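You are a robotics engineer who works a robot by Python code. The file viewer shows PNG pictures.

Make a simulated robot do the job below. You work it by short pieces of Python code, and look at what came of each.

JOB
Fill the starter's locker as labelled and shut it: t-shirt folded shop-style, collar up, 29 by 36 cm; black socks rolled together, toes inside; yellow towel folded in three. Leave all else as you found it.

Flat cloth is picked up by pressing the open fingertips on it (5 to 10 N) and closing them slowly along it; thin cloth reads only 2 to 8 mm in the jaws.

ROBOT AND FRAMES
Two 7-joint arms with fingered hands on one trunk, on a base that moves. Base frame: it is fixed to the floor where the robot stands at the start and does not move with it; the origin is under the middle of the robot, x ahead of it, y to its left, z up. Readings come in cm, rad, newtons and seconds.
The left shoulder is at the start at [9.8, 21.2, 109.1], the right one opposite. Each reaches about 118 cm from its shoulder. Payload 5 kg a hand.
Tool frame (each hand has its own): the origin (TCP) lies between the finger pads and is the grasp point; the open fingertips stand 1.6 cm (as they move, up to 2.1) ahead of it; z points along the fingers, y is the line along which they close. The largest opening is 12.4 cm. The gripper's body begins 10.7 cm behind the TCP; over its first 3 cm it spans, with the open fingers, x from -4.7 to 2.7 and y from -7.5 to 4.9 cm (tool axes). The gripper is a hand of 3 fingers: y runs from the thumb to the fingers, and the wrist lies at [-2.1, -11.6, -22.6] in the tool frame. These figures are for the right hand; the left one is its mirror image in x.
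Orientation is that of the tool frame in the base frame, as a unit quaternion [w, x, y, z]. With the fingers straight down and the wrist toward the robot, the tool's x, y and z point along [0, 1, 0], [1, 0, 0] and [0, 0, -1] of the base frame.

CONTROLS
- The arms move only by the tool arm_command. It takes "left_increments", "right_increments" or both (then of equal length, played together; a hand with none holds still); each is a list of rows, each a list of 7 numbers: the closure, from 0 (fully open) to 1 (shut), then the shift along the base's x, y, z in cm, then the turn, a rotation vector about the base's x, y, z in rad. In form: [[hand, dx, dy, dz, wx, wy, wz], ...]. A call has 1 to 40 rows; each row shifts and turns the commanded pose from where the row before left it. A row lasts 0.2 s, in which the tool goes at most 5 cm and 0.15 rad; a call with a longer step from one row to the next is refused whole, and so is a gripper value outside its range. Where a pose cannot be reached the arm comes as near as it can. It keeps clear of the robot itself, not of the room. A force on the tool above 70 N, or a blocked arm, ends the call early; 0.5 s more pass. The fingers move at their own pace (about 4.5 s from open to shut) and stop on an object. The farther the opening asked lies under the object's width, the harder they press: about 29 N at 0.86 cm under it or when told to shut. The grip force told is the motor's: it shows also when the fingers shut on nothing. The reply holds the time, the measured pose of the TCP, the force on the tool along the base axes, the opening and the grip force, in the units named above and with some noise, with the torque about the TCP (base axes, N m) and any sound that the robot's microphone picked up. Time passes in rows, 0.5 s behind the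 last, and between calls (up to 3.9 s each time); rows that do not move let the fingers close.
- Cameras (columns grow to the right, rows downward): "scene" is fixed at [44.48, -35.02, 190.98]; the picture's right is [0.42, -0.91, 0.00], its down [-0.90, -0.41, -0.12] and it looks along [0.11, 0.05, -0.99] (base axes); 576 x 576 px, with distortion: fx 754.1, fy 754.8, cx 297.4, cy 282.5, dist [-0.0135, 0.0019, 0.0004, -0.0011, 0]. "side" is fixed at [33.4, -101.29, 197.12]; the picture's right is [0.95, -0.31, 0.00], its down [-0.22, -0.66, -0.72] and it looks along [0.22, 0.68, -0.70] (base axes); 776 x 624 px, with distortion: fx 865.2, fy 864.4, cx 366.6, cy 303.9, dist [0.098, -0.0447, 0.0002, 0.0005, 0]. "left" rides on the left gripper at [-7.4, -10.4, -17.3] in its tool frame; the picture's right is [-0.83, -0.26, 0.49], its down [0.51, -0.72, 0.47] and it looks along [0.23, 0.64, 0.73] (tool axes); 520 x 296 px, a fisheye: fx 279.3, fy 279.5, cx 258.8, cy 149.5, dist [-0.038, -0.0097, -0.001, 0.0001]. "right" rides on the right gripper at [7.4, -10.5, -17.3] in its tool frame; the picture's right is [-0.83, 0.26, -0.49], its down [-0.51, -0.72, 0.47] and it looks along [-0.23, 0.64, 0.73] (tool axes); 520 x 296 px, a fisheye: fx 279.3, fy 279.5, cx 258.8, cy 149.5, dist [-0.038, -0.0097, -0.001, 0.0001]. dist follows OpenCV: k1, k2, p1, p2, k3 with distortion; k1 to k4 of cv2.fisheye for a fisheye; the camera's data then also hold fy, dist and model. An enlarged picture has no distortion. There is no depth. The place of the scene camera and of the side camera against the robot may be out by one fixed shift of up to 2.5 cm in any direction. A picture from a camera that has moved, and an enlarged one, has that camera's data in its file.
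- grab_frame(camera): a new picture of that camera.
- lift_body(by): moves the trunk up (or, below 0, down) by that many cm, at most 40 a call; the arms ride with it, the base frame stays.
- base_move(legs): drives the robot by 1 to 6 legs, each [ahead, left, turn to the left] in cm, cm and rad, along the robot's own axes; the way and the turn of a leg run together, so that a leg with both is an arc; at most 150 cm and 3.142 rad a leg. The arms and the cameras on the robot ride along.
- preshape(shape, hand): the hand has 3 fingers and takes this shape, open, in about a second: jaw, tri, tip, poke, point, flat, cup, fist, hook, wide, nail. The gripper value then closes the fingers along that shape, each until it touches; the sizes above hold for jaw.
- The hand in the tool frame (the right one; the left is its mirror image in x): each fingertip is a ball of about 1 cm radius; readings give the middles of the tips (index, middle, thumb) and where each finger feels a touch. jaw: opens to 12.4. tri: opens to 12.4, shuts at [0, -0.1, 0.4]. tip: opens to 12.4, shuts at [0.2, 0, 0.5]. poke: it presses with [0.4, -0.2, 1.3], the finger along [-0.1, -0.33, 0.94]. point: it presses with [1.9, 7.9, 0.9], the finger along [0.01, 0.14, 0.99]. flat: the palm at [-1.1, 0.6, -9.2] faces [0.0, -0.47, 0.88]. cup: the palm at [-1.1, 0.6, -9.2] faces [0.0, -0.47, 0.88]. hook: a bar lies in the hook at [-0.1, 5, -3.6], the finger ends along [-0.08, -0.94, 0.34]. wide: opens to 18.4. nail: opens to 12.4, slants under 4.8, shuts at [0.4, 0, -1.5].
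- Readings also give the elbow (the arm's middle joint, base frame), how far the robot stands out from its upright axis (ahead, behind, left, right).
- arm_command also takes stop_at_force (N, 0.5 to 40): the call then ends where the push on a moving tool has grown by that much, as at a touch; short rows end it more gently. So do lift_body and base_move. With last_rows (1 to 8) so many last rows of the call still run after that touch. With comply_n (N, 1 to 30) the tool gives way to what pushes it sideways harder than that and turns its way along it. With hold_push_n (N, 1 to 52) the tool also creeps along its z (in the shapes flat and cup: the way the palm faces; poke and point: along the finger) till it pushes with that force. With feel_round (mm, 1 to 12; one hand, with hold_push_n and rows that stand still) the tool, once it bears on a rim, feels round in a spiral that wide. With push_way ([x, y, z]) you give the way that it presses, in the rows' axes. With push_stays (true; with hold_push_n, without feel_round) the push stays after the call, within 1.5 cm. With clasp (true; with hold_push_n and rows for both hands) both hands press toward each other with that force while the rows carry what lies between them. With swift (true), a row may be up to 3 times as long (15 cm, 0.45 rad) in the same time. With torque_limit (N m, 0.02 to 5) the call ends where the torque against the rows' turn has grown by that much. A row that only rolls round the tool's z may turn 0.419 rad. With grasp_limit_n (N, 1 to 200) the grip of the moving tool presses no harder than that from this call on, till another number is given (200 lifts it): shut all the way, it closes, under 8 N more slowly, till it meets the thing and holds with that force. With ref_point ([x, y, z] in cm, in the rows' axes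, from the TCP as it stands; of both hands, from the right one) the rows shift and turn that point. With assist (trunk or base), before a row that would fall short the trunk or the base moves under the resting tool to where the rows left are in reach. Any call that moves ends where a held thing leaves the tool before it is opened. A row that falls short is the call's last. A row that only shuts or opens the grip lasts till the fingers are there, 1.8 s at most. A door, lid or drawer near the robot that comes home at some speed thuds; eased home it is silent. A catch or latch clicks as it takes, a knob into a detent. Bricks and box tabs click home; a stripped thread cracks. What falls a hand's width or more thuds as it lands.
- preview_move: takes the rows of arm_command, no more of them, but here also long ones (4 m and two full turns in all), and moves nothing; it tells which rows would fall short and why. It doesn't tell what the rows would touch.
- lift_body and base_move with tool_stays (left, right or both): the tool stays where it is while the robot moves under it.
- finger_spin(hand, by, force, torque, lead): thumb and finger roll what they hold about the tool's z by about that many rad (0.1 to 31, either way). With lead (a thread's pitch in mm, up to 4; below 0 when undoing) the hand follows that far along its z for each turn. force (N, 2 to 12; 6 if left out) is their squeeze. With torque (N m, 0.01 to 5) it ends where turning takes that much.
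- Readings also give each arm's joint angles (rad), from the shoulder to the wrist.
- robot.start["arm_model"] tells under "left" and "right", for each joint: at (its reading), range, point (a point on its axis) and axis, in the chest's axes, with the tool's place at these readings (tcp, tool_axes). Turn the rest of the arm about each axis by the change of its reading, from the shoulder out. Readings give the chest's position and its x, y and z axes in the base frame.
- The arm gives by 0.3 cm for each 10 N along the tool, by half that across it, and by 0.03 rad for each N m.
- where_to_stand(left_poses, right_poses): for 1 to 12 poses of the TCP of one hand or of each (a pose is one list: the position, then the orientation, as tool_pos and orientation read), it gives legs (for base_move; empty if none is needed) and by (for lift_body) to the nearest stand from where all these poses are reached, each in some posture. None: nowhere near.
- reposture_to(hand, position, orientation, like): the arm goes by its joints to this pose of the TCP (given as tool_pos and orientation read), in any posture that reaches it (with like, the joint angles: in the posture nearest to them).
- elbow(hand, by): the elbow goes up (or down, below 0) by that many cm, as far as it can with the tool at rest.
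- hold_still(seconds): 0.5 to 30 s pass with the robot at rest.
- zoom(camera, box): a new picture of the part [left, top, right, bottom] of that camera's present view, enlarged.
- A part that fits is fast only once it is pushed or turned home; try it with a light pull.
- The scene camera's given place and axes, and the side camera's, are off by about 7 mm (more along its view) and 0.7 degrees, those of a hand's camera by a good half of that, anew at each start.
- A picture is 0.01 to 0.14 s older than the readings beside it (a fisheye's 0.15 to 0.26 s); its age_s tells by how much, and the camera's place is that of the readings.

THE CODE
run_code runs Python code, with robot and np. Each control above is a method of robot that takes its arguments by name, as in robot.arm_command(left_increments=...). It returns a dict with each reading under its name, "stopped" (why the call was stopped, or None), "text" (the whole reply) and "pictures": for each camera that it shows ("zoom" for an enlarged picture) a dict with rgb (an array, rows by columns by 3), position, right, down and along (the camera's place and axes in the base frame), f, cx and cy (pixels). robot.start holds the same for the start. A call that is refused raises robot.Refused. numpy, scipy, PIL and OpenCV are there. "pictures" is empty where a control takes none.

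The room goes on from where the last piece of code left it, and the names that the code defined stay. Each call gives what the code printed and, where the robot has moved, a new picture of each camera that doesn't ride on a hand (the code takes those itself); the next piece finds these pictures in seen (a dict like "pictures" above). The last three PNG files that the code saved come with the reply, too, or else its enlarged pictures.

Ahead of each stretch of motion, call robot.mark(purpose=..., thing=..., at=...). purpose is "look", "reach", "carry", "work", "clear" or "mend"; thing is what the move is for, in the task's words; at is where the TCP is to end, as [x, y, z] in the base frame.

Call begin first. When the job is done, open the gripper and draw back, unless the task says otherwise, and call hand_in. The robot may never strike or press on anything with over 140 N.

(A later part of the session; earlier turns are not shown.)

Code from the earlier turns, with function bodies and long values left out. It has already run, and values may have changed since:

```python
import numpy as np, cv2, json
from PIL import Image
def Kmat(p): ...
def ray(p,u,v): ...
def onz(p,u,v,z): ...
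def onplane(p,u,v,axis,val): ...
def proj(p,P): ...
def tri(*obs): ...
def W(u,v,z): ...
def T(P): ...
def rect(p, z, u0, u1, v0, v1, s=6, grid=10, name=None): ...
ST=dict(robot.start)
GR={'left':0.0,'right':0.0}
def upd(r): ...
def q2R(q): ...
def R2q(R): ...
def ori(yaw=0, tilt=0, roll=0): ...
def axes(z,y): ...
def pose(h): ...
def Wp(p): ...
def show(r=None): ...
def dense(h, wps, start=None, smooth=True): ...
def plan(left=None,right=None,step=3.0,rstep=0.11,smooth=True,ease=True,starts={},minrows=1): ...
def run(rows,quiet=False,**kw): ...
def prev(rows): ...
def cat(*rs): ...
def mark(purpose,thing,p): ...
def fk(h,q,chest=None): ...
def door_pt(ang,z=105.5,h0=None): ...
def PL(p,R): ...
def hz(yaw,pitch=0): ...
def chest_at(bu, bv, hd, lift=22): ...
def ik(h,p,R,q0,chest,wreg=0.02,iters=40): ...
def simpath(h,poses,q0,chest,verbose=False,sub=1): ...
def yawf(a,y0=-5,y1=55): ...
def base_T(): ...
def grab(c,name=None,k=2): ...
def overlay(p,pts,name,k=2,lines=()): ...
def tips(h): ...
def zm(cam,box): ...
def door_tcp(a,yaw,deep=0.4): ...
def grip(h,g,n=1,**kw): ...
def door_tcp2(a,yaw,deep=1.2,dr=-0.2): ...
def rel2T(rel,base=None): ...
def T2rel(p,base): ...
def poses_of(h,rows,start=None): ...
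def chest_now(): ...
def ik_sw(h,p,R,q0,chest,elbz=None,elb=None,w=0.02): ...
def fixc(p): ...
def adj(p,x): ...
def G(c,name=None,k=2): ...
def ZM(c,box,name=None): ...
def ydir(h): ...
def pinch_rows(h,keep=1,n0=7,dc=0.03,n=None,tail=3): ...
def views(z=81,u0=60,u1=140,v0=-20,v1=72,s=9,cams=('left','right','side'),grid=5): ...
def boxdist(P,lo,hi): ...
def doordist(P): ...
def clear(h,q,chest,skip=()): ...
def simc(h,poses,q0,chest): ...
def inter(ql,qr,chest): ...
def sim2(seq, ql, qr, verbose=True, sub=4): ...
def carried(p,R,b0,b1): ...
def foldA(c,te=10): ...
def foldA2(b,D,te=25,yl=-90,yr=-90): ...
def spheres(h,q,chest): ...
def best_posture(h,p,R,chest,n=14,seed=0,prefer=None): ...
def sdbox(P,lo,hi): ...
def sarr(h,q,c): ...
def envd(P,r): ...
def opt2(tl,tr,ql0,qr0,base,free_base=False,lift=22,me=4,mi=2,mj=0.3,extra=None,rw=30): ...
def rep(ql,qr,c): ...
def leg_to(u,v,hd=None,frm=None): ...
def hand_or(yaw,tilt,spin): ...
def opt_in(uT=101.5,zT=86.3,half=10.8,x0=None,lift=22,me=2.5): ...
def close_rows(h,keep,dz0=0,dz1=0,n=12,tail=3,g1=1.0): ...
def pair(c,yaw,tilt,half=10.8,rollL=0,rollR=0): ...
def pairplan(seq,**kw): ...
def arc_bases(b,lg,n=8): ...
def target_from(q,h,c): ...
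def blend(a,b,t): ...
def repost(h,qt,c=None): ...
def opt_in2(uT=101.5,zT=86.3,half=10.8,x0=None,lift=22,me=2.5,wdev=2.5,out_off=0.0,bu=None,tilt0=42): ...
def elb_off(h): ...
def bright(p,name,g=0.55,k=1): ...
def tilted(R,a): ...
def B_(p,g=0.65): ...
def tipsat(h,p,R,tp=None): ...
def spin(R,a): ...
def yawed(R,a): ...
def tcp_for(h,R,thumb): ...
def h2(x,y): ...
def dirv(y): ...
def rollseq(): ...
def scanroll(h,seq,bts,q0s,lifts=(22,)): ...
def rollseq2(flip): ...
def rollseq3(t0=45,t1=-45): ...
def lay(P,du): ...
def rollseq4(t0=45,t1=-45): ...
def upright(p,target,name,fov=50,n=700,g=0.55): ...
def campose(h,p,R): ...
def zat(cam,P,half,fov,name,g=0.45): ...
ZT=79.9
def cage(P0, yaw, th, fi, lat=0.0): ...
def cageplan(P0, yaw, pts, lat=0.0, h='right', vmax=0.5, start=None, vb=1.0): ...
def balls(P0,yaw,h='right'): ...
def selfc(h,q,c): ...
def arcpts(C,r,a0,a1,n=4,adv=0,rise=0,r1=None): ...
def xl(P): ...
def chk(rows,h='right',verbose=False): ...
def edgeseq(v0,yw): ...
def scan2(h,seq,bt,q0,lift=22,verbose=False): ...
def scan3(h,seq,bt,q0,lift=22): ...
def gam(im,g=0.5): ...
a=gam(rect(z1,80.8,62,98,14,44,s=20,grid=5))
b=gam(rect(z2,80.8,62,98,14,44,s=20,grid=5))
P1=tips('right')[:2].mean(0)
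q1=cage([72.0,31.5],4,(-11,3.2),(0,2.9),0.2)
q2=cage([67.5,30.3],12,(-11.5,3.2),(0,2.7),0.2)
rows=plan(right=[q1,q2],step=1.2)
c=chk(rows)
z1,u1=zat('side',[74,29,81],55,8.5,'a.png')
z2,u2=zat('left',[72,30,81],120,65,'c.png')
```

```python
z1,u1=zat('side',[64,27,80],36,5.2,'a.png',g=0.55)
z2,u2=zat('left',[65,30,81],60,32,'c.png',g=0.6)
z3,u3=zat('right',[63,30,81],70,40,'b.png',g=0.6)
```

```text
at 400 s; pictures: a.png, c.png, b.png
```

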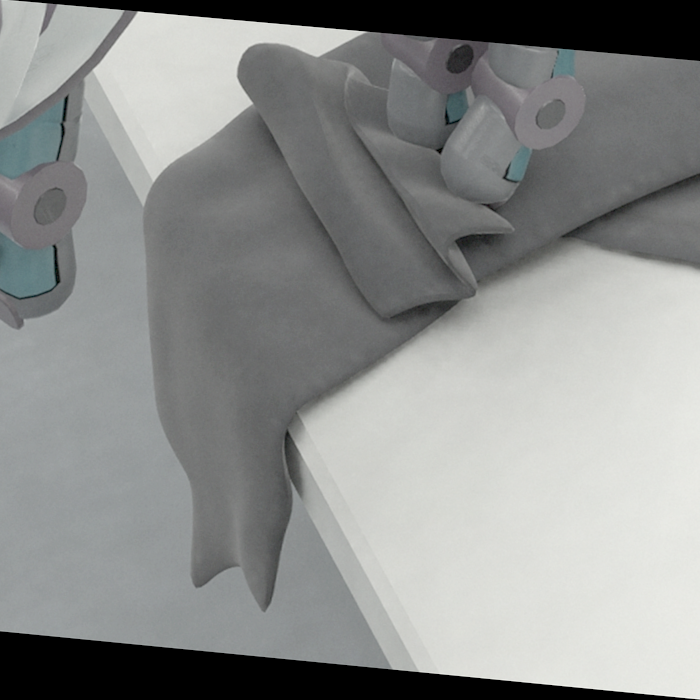

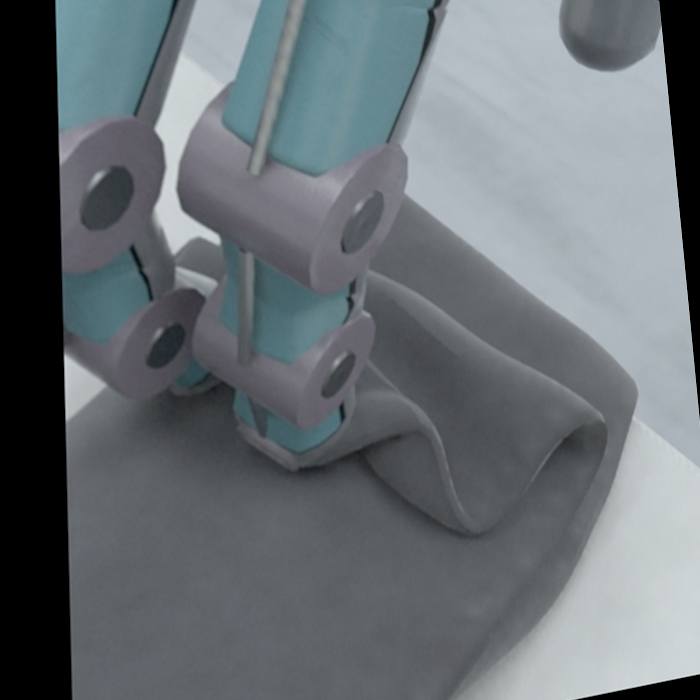

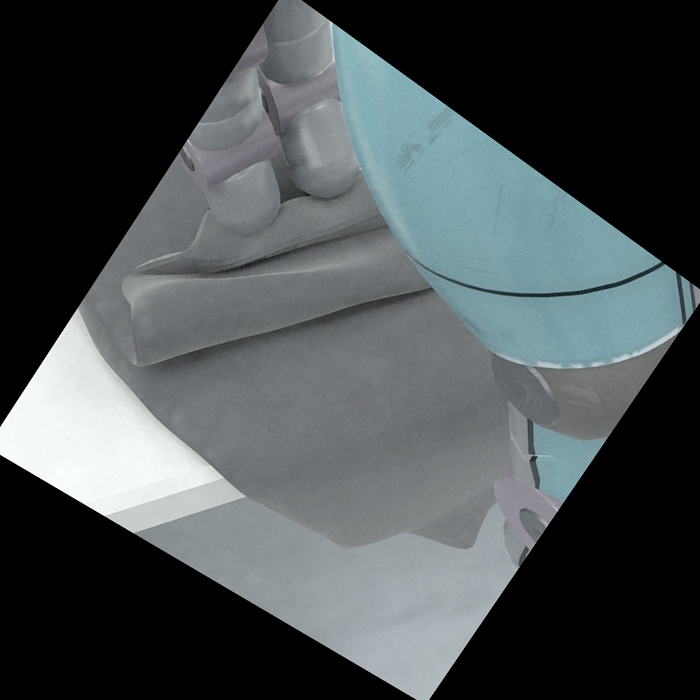

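```python
q1=cage([63.5,28.7],17,(-11.0,2.6),(0,2.45),0.2);q2=cage([58.3,26.8],20,(-9.8,0.6),(0,2.2),0.2)
rows=plan(right=[q1,q2],step=1.3)
c=chk(rows,verbose=True);assert c['inter']>2 and c['selfc']>0 and c['err']<0.3
mark('mend','black socks',q2[0])
r=run(rows)
print(tips('right'))
z1,u1=zat('side',[68,27,80],60,9.5,'a.png')
z2,u2=zat('left',[68,30,81],125,70,'c.png')
z3,u3=zat('right',[63,28,80],110,60,'b.png')
```

```text
9 rows {'err': 0, 'inter': 11.5, 'env': 99, 'margin': 0.25, 'selfc': 1.3}
   left [81.78 28.56 81.91] q [ 1.4   0.12 -1.14  0.86  1.61 -1.09 -1.11] elb [ 47.  67. 109.] wr [ 84.   42.2 103.3] m0.52 j2 {}
   right [53.63 25.1  81.71] q [ 1.51  1.12 -1.89  2.26  0.07 -0.86  1.43] elb [ 26. -20. 121.] wr [ 40.2  17.9 102.1] m0.25 j4 {}
   inter (21.4, 'cam', 'hand')
t 402.2 stopped: None | base [-7.6, 42.33, 0.175] trunk [-49.8, 6.5]
 left: p [81.78 28.55 81.95] y [-0.   -1.    0.09] z [-0.   -0.09 -1.  ] F [-0.2 -0.8  4.2] w 1.36 gf 0.7 elb [ 48.  67. 109.] q [ 1.4   0.12 -1.14  0.86  1.61 -1.09 -1.11]
 right: p [53.61 25.03 81.75] y [0.93 0.33 0.15] z [ 0.14  0.06 -0.99] F [0.2 0.2 0.5] w 7.92 gf 0.0 elb [ 26. -20. 121.] q [ 1.51  1.12 -1.89  2.26  0.09 -0.86  1.43]
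[[58.06 27.43 82.1 ]
 [58.81 25.26 82.12]
 [48.94 23.37 80.55]]
at 402 s; pictures: scene, side, a.png, c.png, b.png
```

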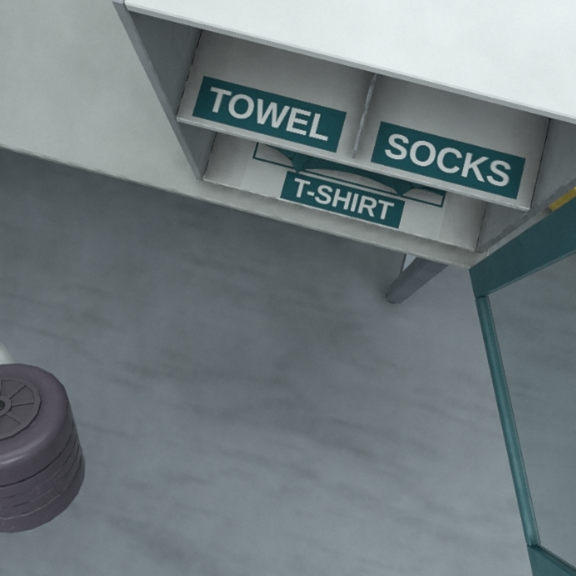

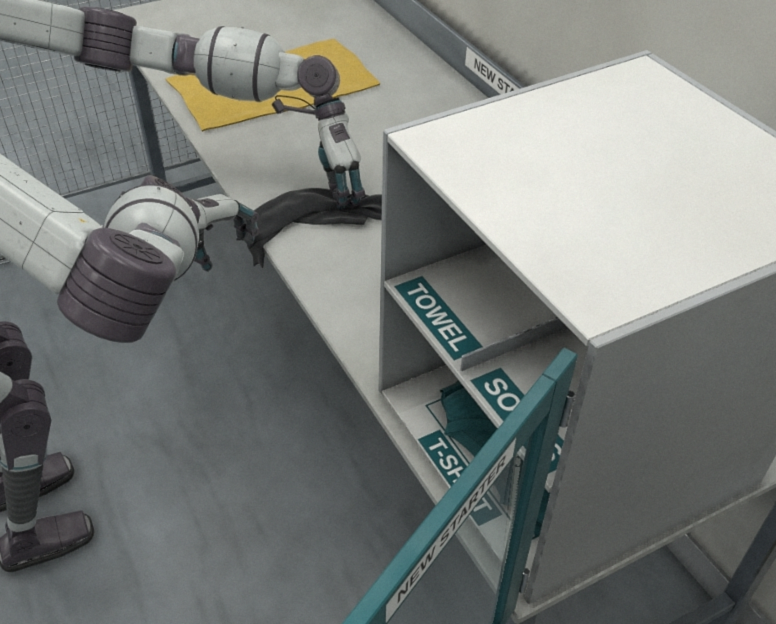

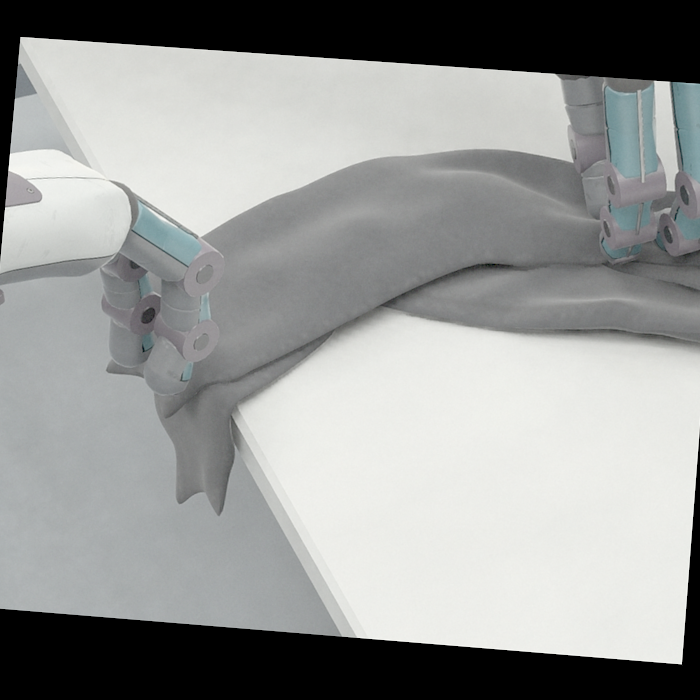

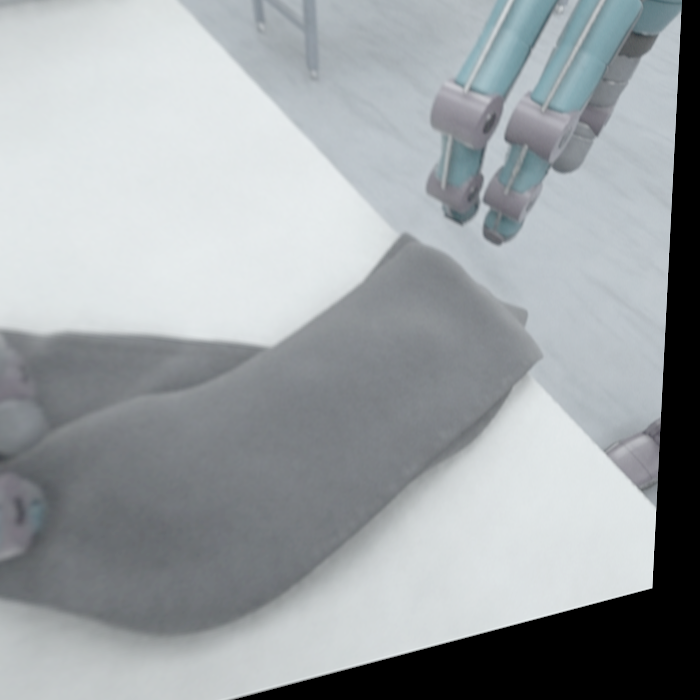

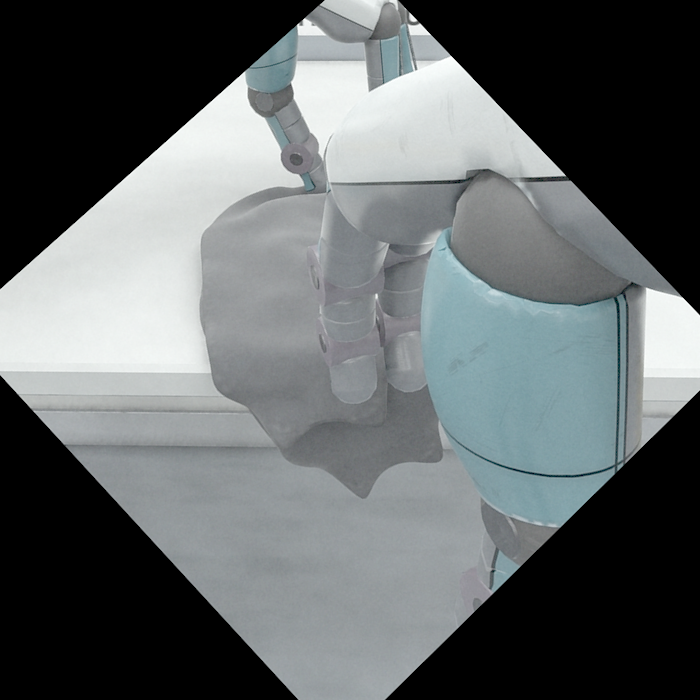

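```python
z1,u1=zat('side',[59,26,78],30,4.6,'a.png',g=0.55)
z3,u3=zat('right',[59,27,78],55,32,'b.png',g=0.6)
zs,_=zat('side',[72,28,80],75,9.5,'t.png')
pl=G('left')
a=gam(rect(zs,80.6,54,94,14,42,s=20,grid=5));b=gam(rect(pl,80.6,54,94,14,42,s=20,grid=5))
Image.fromarray(np.hstack([a,b])).save('c.png')
import os;os.remove('t.png')
```

```text
at 402 s; pictures: a.png, b.png, c.png
```

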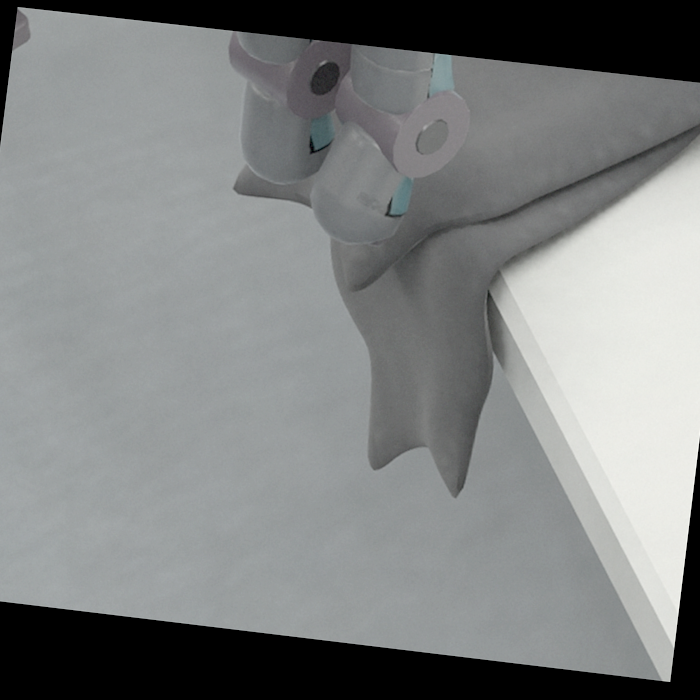

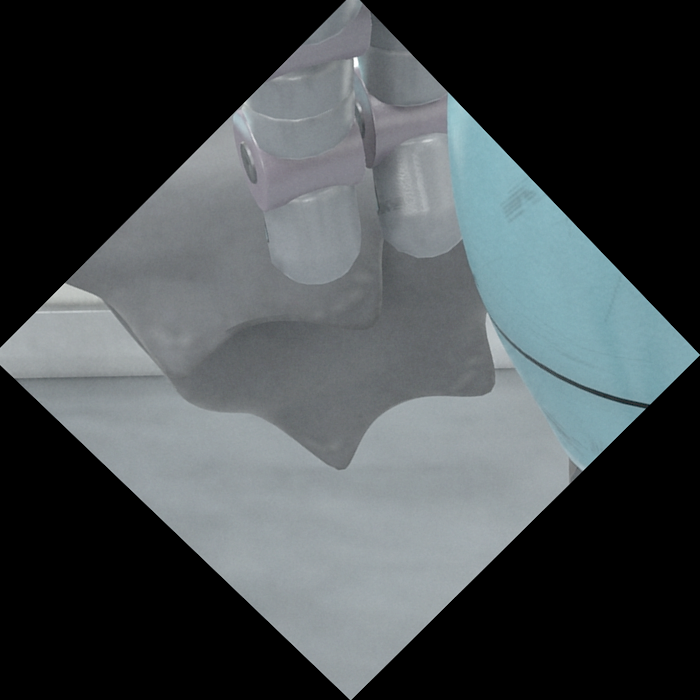

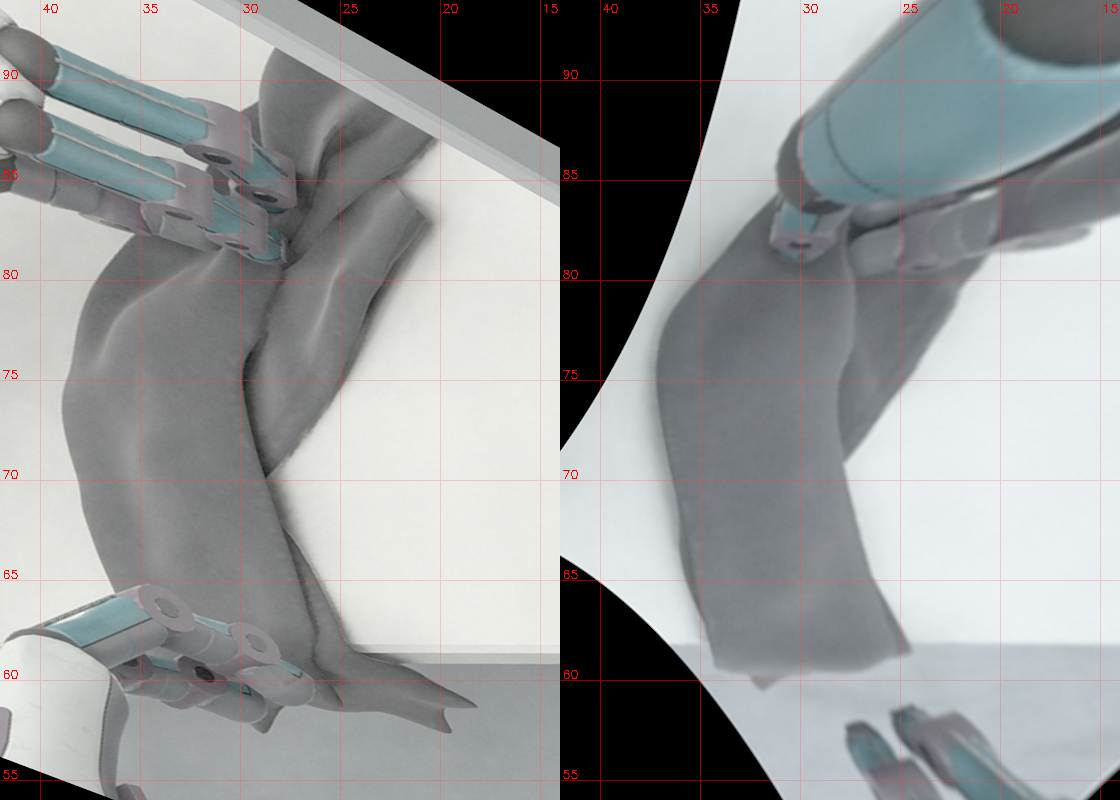

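```python
for nm,a,b in(('A-left',(235,188),(178,385)),('A-right',(355,290),(378,328)),('B-mid',(373,468),(342,468)),('B-right',(458,496),(493,392)),('idx tip',(283,145),(314,240)),('mid tip',(356,200),(420,215))):
    try: print(nm,tri([(u1,*a),(u3,*b)]))
    except Exception as e: print(e);break
print(tips('right'))
```

```text
not enough values to unpack (expected 3, got 2)
[[58.06 27.43 82.1 ]
 [58.81 25.26 82.12]
 [48.94 23.37 80.55]]
at 402 s; pictures: none, as the robot has not moved
```

```python
for nm,a,b in(('A-left',(235,188),(178,385)),('A-right',(355,290),(378,328)),('B-mid',(373,468),(342,468)),('B-right',(458,496),(493,392)),('idx tip',(283,145),(314,240)),('mid tip',(356,200),(420,215))):
    X,e=tri((u1,*a),(u3,*b));print(nm,T(X).round(2),e)
# table edge as the right camera sees it
for x,y in((10,312),(90,310)): print('edge',T(onz(u3,x,y,79.6)).round(2))
```

```text
A-left [57.87 30.9  78.5 ] [0.31, 0.31]
A-right [59.13 26.48 78.9 ] [0.29, 0.29]
B-mid [59.82 27.25 73.2 ] [0.2, 0.2]
B-right [60.42 23.43 75.38] [0.25, 0.25]
idx tip [58.05 27.81 82.17] [0.18, 0.18]
mid tip [58.93 25.65 82.12] [0.22, 0.22]
edge [58.7  34.36 79.6 ]
edge [58.72 32.64 79.6 ]
at 402 s; pictures: none, as the robot has not moved
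```

```python
def cageL(P0,yaw,th,fi,lat=0.0):
    # left hand: mirror image; lat>0 shifts to the right of the line
    p,R,g=cage(P0,yaw,th,fi,0.2)
    return p+(lat+0.4)*dirv(yaw-90),R,g
P0=np.array([61.3,29.9,ZT]);YW=10
print(balls(P0,YW))
Lw=[cageL([81.2,26.6],-90,(-4.2,4.0),(0,3.6)),cageL([78.6,25.2],-90,(-4.9,4.6),(0,2.7))]
Rw=[cage(P0,15,(-8.5,-2.0),(-2.2,3.2),1.2),cage(P0,YW,(-4.6,-3.0),(-0.6,3.2),0.2)]
print(Lw[1][0],Lw[1][2],Rw[1][0],Rw[1][2])
rows=plan(left=Lw,right=Rw,step=1.5)
c=chk(rows,verbose=True)
print(ST.keys())
```

```text
[[ -3.62   1.87   2.2 ]
 [ -3.25   4.14   2.22]
 [-13.3    4.28   0.65]]
[78.2  27.5  83.94] 0.7424103398050315 [58.39 29.39 80.23] 0.5691145552425562
10 rows {'err': 0, 'inter': 20.9, 'env': 99, 'margin': 0.25, 'selfc': 1.3}
   left [78.2  27.5  83.94] q [ 1.55  0.03 -1.39  0.93  1.36 -1.27 -0.72] elb [ 50.  62. 114.] wr [ 80.3  30.1 109.2] m0.43 j2 {}
   right [58.39 29.39 80.23] q [ 1.03  0.91 -1.75  1.98 -1.2  -1.28  2.1 ] elb [ 25. -14. 106.] wr [33.9 22.9 82.7] m0.53 j4 {}
   inter (20.9, 'cam', 'hand')
dict_keys(['stopped', 'text', 't', 'left_tool_pos', 'left_orientation', 'left_force', 'left_ft_torque', 'left_grip_width', 'left_grip_force', 'left_shape', 'left_fingertips', 'left_joint angles', 'left_elbow', 'right_tool_pos', 'right_orientation', 'right_force', 'right_ft_torque', 'right_grip_width', 'right_grip_force', 'right_shape', 'right_fingertips', 'right_joint angles', 'right_elbow', 'trunk travel left (down, up)', 'robot x, y, heading', 'stands out', 'chest position', 'chest axes', 'pictures', 'arm_model', "right joints allow a turn about the tool's z of", 'left_mean force', 'right_mean force', 'right_touch', 'stopped in row 11 (right hand)', "left joints allow a turn about the tool's z of", 'cut short', 'right hand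 out of reach, approached as far as the arm can', 'left hand out of reach, approached as far as the arm can', 'stopped in row 10 (right hand)', 'stopped in row 4 (left hand)', 'stopped in row 6 (right hand)', 'left_still pressing with'])
at 402 s; pictures: none, as the robot has not moved
```

```python
mark('mend','black socks',Rw[1][0])
r=run(rows)
print(balls(P0,YW),tips('left'))
z1,u1=zat('side',[70,27,80],66,10,'a.png')
z3,u3=zat('right',[60,29,79],70,40,'b.png',g=0.6)
pl=G('left');b=gam(rect(pl,80.6,54,94,14,42,s=20,grid=5));Image.fromarray(b).save('c.png')
```

```text
t 405.0 stopped: None | base [-7.6, 42.33, 0.175] trunk [-49.8, 6.5]
 left: p [78.29 27.6  83.77] y [ 0.   -0.93 -0.36] z [-0.    0.36 -0.93] F [-0.5 -0.5  0. ] w 3.31 gf 0.1 elb [ 50.  62. 114.] q [ 1.54  0.03 -1.37  0.93  1.34 -1.28 -0.72]
 right: p [58.43 29.47 80.22] y [0.53 0.09 0.84] z [ 0.83  0.15 -0.54] F [-0.7  0.3  2.2] w 5.42 gf 0.1 elb [ 25. -14. 106.] q [ 1.03  0.91 -1.75  1.98 -1.2  -1.28  2.1 ]
[[-0.48 -0.87  3.14]
 [-0.54  1.53  3.19]
 [-4.59 -0.13 -3.03]] [[77.43 25.31 82.37]
 [79.93 25.4  82.48]
 [78.49 30.08 84.45]]
at 405 s; pictures: scene, side, a.png, b.png, c.png
```

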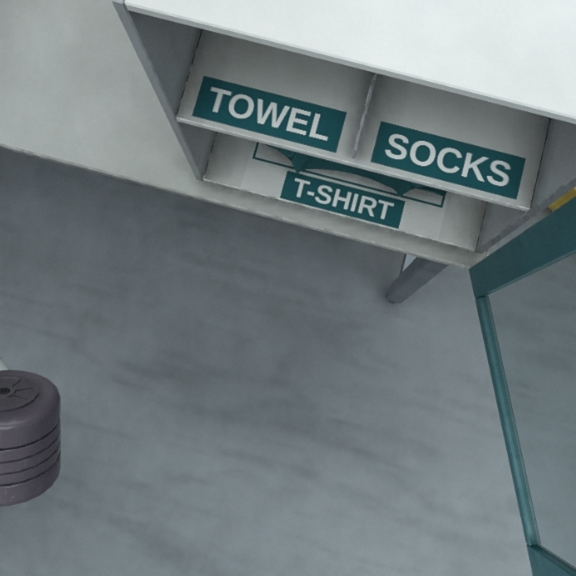

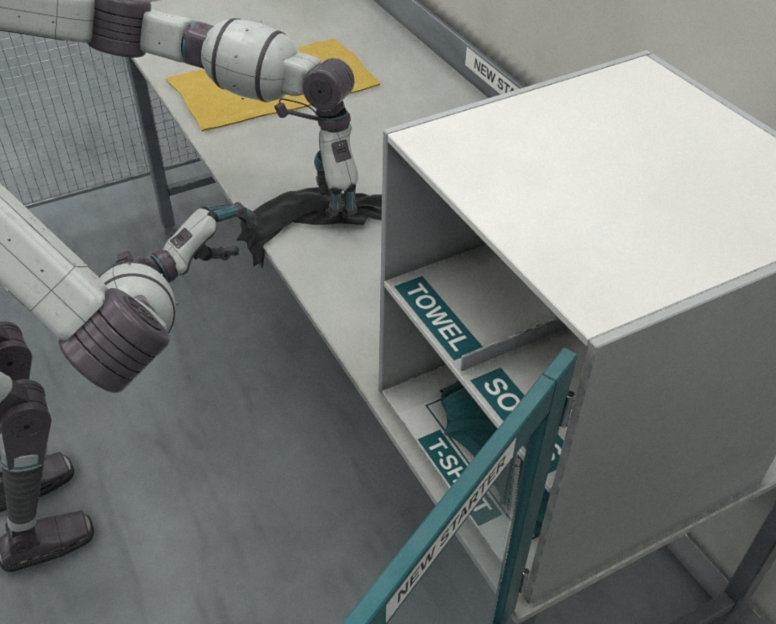

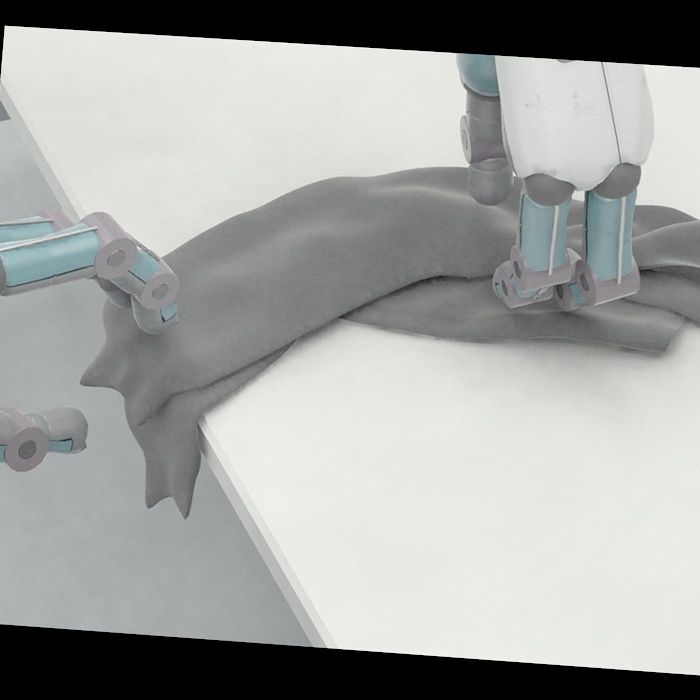

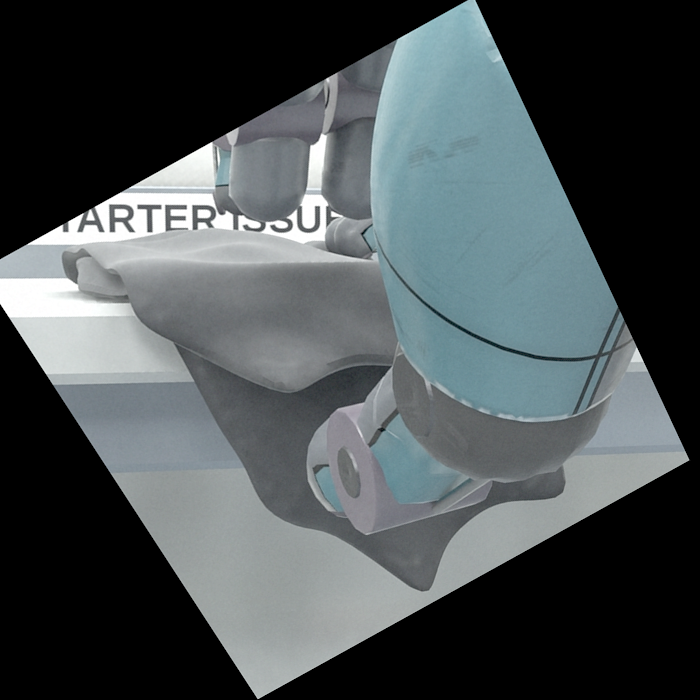

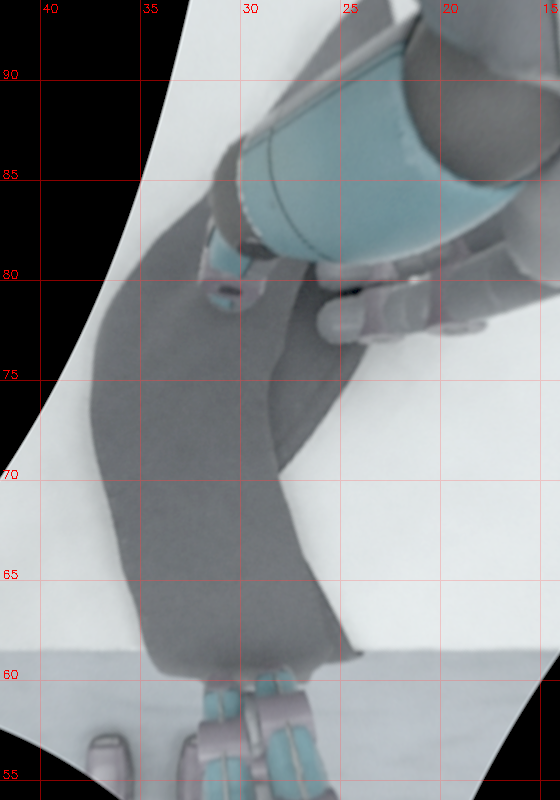

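```python
mark('mend','black socks',[77.7,27.5,82.7])
r=run({'left_increments':[[GR['left'],*map(float,Wp([-0.3,0,-0.35])),0,0,0]]*2+[[GR['left'],0,0,0,0,0,0]]*6},hold_push_n=3,push_way=[0,0,-1],push_stays=True)
print(tips('left'))
rows=cageplan(P0,YW,[((-4.6,-3.0),(-0.6,3.2)),((-2.5,-2.6),(0.7,3.0)),((-2.0,-0.9),(0.4,2.6))],lat=0.2)
c=chk(rows);assert c['selfc']>0 and c['err']<0.3
mark('mend','black socks',[60.3,29.7,81])
r=run(rows)
print(balls(P0,YW))
z1,u1=zat('side',[61,28,79],30,4.6,'a.png',g=0.55)
z3,u3=zat('right',[60,29,80],60,35,'b.png',g=0.6)
z2,u2=zat('left',[79,27,81],70,35,'c.png',g=0.55)
```

```text
t 406.8 stopped: None | base [-7.6, 42.33, 0.175] trunk [-49.8, 6.5]
 left: p [77.62 27.51 82.67] y [ 0.   -0.93 -0.36] z [-0.    0.36 -0.93] F [-0.2 -0.1  4. ] w 3.25 gf 0.1 elb [ 50.  62. 113.] q [ 1.52  0.03 -1.38  0.94  1.33 -1.26 -0.71]
 right: p [58.41 29.48 80.22] y [0.53 0.09 0.84] z [ 0.83  0.15 -0.54] F [-0.5  0.5  2.6] w 5.38 gf 0.1 elb [ 25. -14. 106.] q [ 1.03  0.91 -1.75  1.98 -1.2  -1.28  2.1 ]
[[76.83 25.33 81.28]
 [79.26 25.36 81.3 ]
 [77.74 30.15 83.32]]
8 rows {'err': 0, 'inter': 17.5, 'env': 99, 'margin': 0.44, 'selfc': 1.6}
t 408.9 stopped: None | base [-7.6, 42.33, 0.175] trunk [-49.8, 6.5]
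 left: p [77.65 27.57 82.77] y [ 0.   -0.93 -0.36] z [-0.    0.36 -0.93] F [ 0.4 -0.4  3.8] w 3.18 gf 0.0 elb [ 50.  62. 113.] q [ 1.53  0.04 -1.38  0.94  1.33 -1.27 -0.71]
 right: p [60.2  29.7  80.96] y [0.56 0.1  0.82] z [ 0.81  0.14 -0.57] F [-1.   0.4  2.3] w 2.68 gf 0.2 elb [ 26. -14. 106.] q [ 1.07  0.91 -1.74  1.99 -1.13 -1.25  2.08]
[[ 0.58 -0.95  2.66]
 [ 0.5   1.53  2.5 ]
 [-2.21 -0.04 -1.08]]
at 410 s; pictures: scene, side, a.png, b.png, c.png
```

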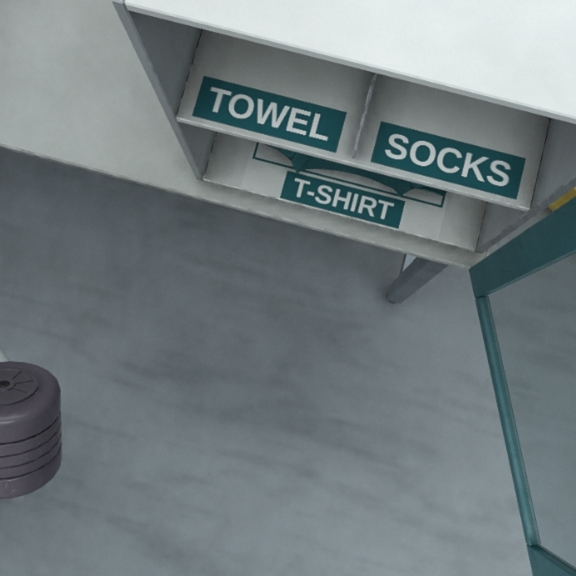

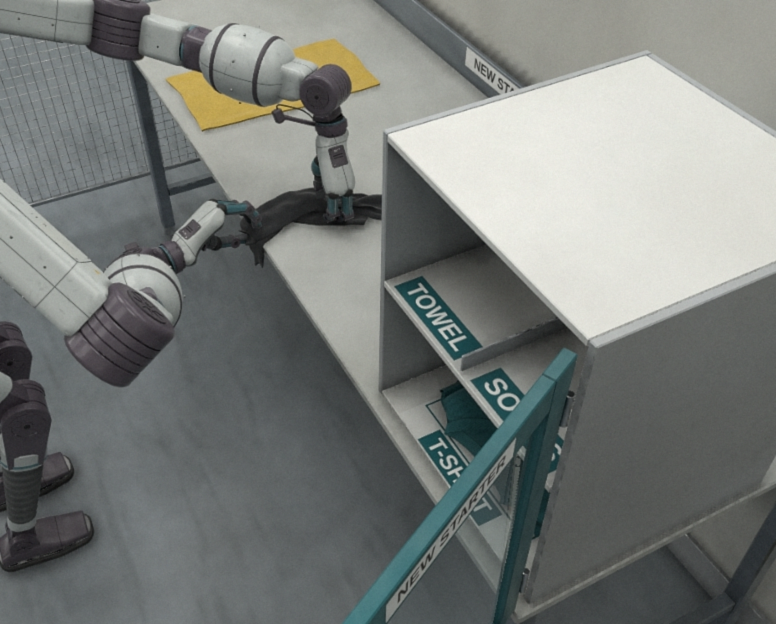

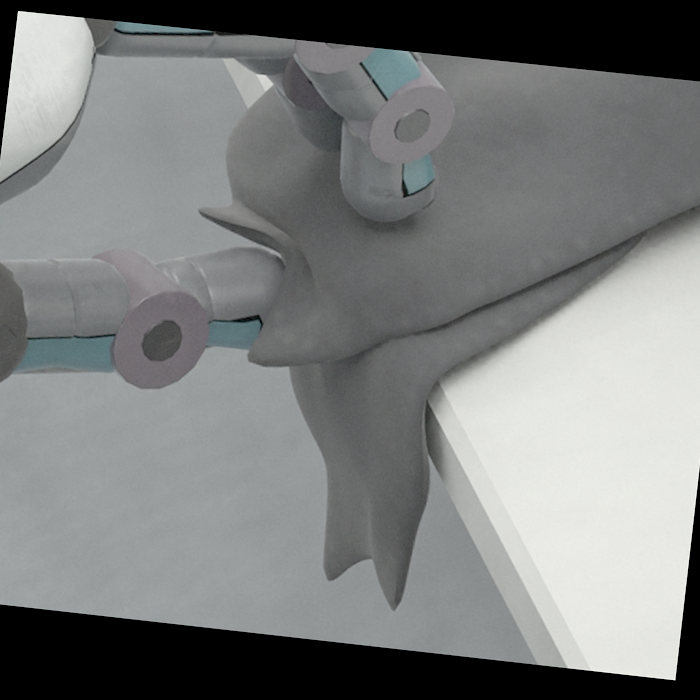

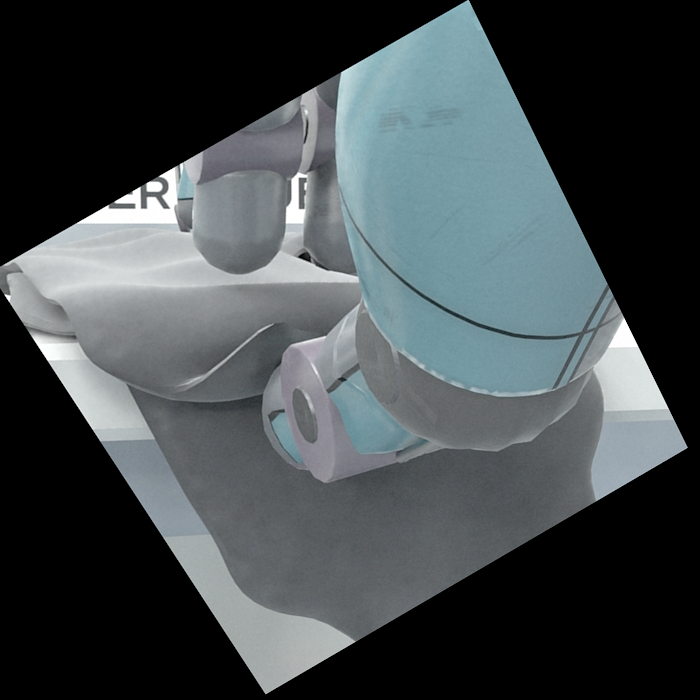

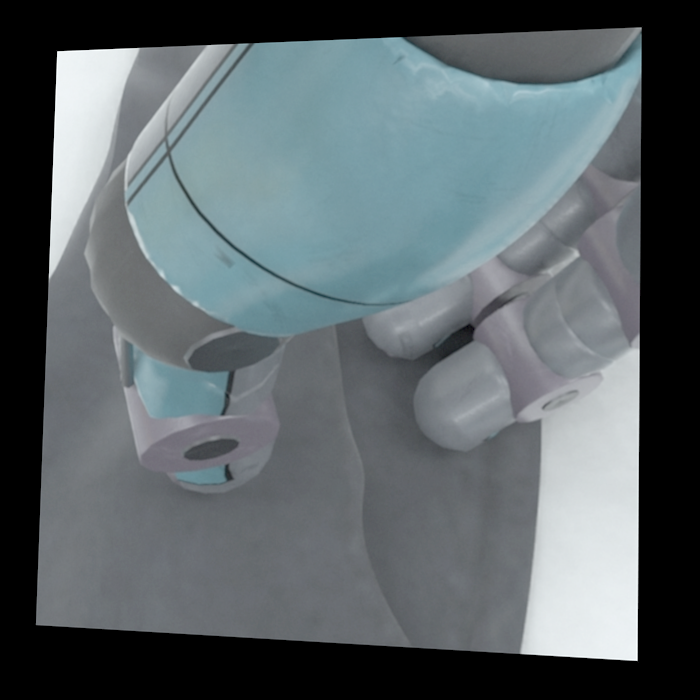

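```python
rows=cageplan(P0,YW,[((-2.0,-0.9),(0.4,2.6)),((-1.6,-0.2),(0.5,2.0)),((-1.65,0.35),(-0.45,2.1))],lat=0.2,vb=0.5)
rows['right_increments']+= [[1,0,0,0,0,0,0]]*3
mark('mend','black socks',[60,29.7,81.4])
r=run(rows,grasp_limit_n=10)
print(balls(P0,YW))
z1,u1=zat('side',[61,28,79],30,4.6,'a.png',g=0.55)
z3,u3=zat('right',[60,29,80],60,35,'b.png',g=0.6)
```

```text
t 412.2 stopped: None | base [-7.6, 42.33, 0.175] trunk [-49.8, 6.5]
 left: p [77.64 27.53 82.77] y [ 0.   -0.93 -0.36] z [-0.    0.36 -0.93] F [-0.2 -0.7  3.5] w 3.23 gf 0.1 elb [ 50.  62. 113.] q [ 1.52  0.03 -1.37  0.94  1.33 -1.27 -0.71]
 right: p [59.91 29.61 81.36] y [0.56 0.09 0.83] z [ 0.81  0.14 -0.56] F [-0.3  0.8  2.2] w 1.05 gf 10.1 elb [ 25. -14. 106.] q [ 1.05  0.91 -1.73  2.   -1.13 -1.25  2.07]
[[-0.39 -0.86  2.25]
 [-0.38  1.52  2.37]
 [-1.79  0.04  0.63]]
at 413 s; pictures: scene, side, a.png, b.png
```

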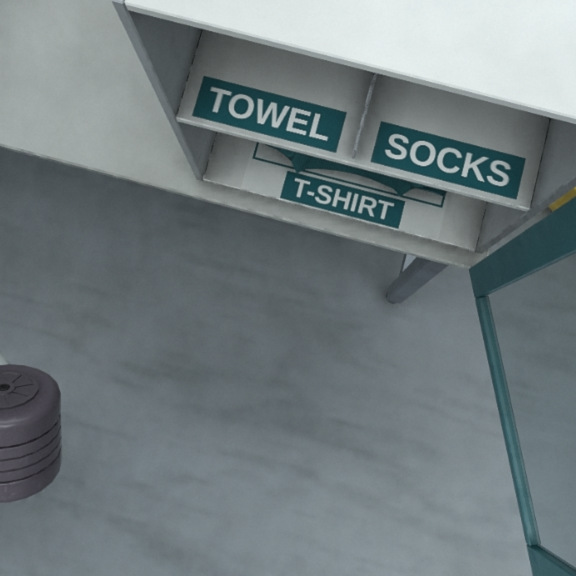

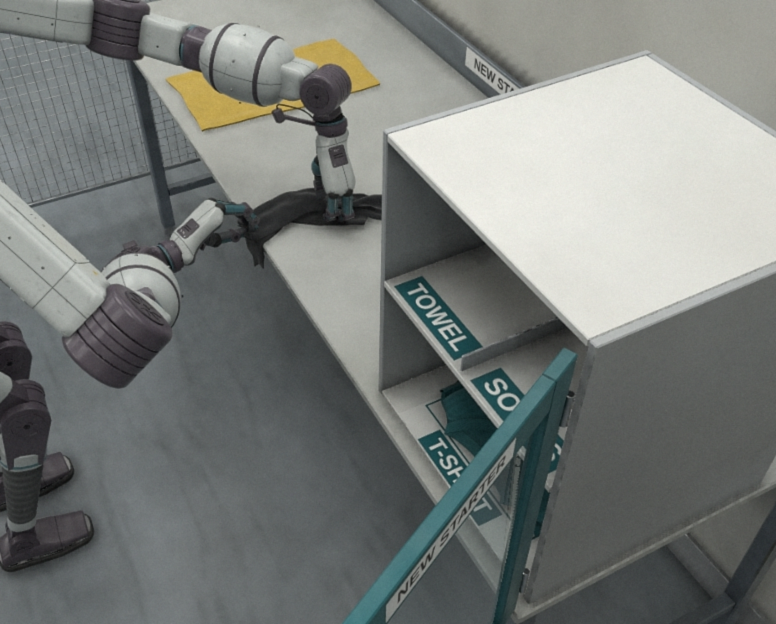

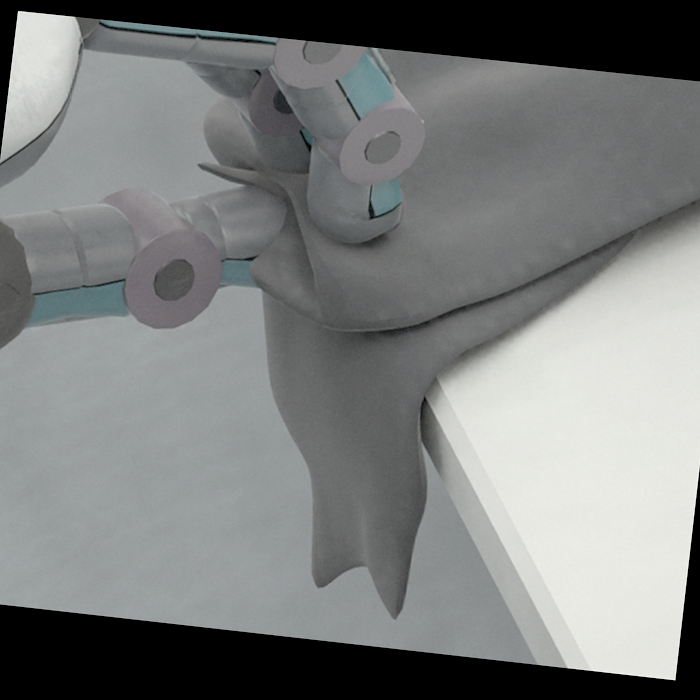

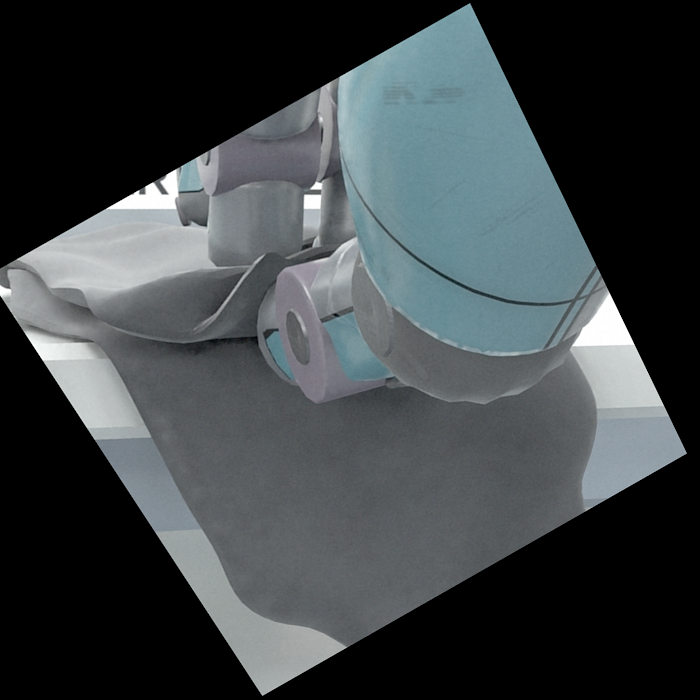

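```python
g=GR['left'];d=Wp(dirv(-8)*4.5)
w=np.array([0.5,1,1,1,1,1,0.5]);w/=w.sum()
mark('mend','black socks',pose('left')[0]+dirv(-8)*4.5)
r=run({'left_increments':[[g,*map(float,d*k),0,0,0] for k in w]},hold_push_n=3,push_way=[0,0,-1])
print(tips('left'))
z1,u1=zat('side',[70,27,80],66,10,'a.png')
z3,u3=zat('right',[60,29,80],60,35,'b.png',g=0.6)
pl=G('left');b=gam(rect(pl,80.6,54,94,14,42,s=20,grid=5));Image.fromarray(b).save('c.png')
```

```text
t 414.6 stopped: None | base [-7.61, 42.33, 0.175] trunk [-49.8, 6.5]
 left: p [82.04 27.01 82.8 ] y [ 0.   -0.93 -0.36] z [-0.    0.36 -0.93] F [-1.9 -0.1  2.1] w 3.24 gf 0.1 elb [ 50.  56. 115.] q [ 1.55 -0.09 -1.33  0.65  1.36 -1.26 -0.89]
 right: p [59.9  29.62 81.36] y [0.56 0.09 0.83] z [ 0.81  0.14 -0.56] F [0.  0.8 2.2] w 0.7 gf 9.9 elb [ 25. -14. 106.] q [ 1.05  0.91 -1.73  2.   -1.13 -1.25  2.07]
[[81.16 24.88 81.42]
 [83.62 24.8  81.37]
 [82.16 29.66 83.46]]
at 415 s; pictures: scene, side, a.png, b.png, c.png
```

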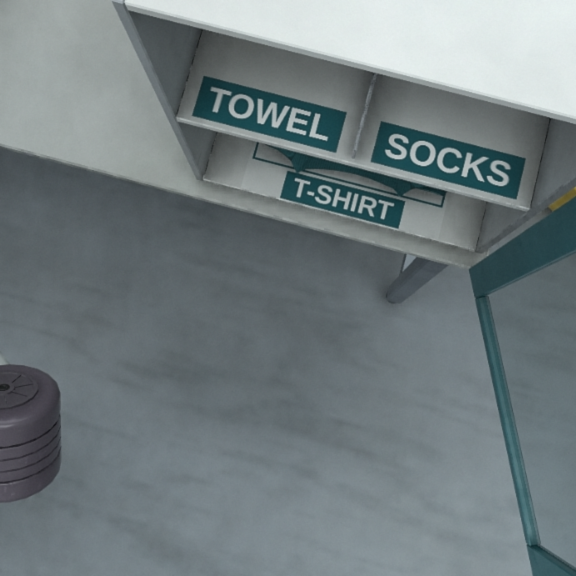

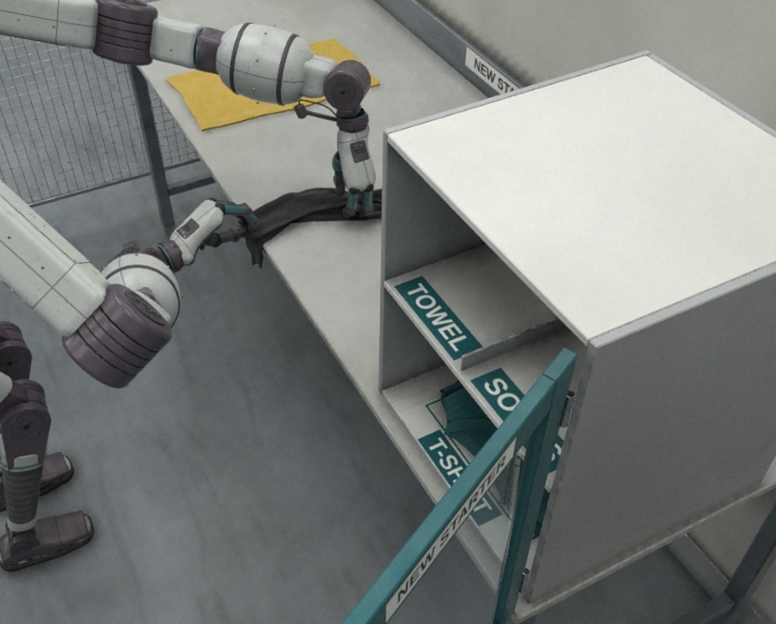

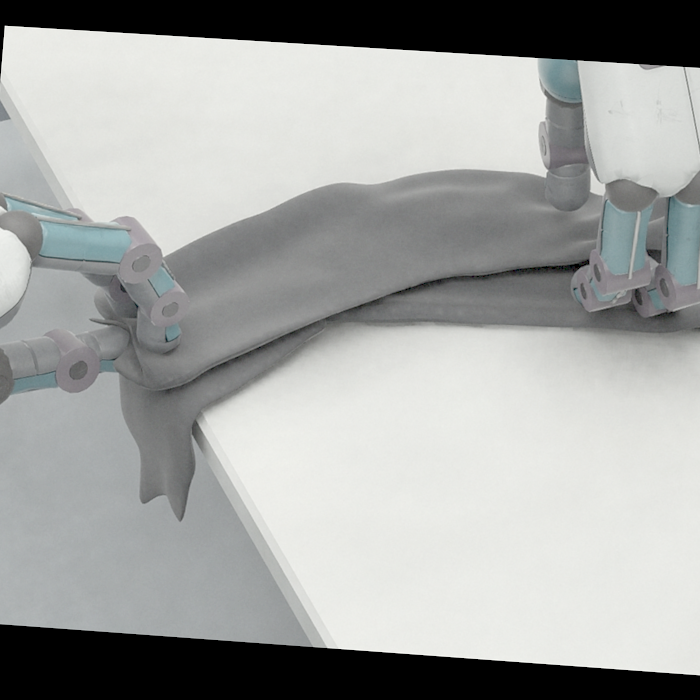

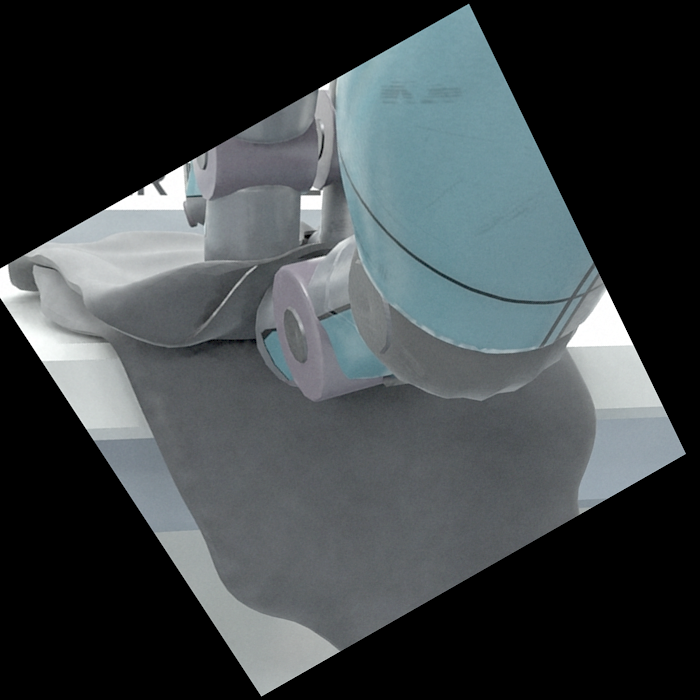

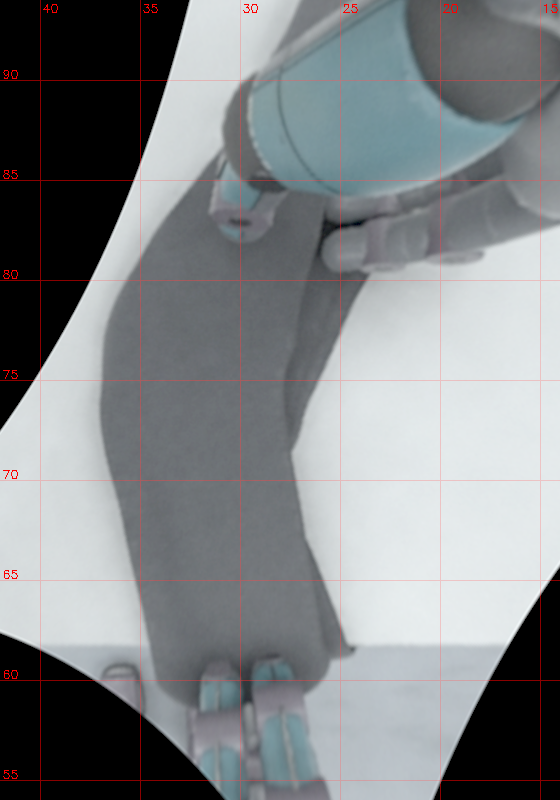

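```python
z1,u1=zat('side',[73,29,80],45,6.5,'a.png',g=0.55)
z3,u3=zat('right',[66,33,81],40,22,'b.png',g=0.7)
z2,u2=zat('left',[72,30,81],100,55,'c.png',g=0.6)
r=upd(robot.hold_still(seconds=0.5));print(T(r['left_mean force']),T(r['right_mean force']))
```

```text
[-1.38  0.23  2.29] [-0.06  0.72  2.25]
at 415 s; pictures: scene, side, a.png, b.png, c.png
```

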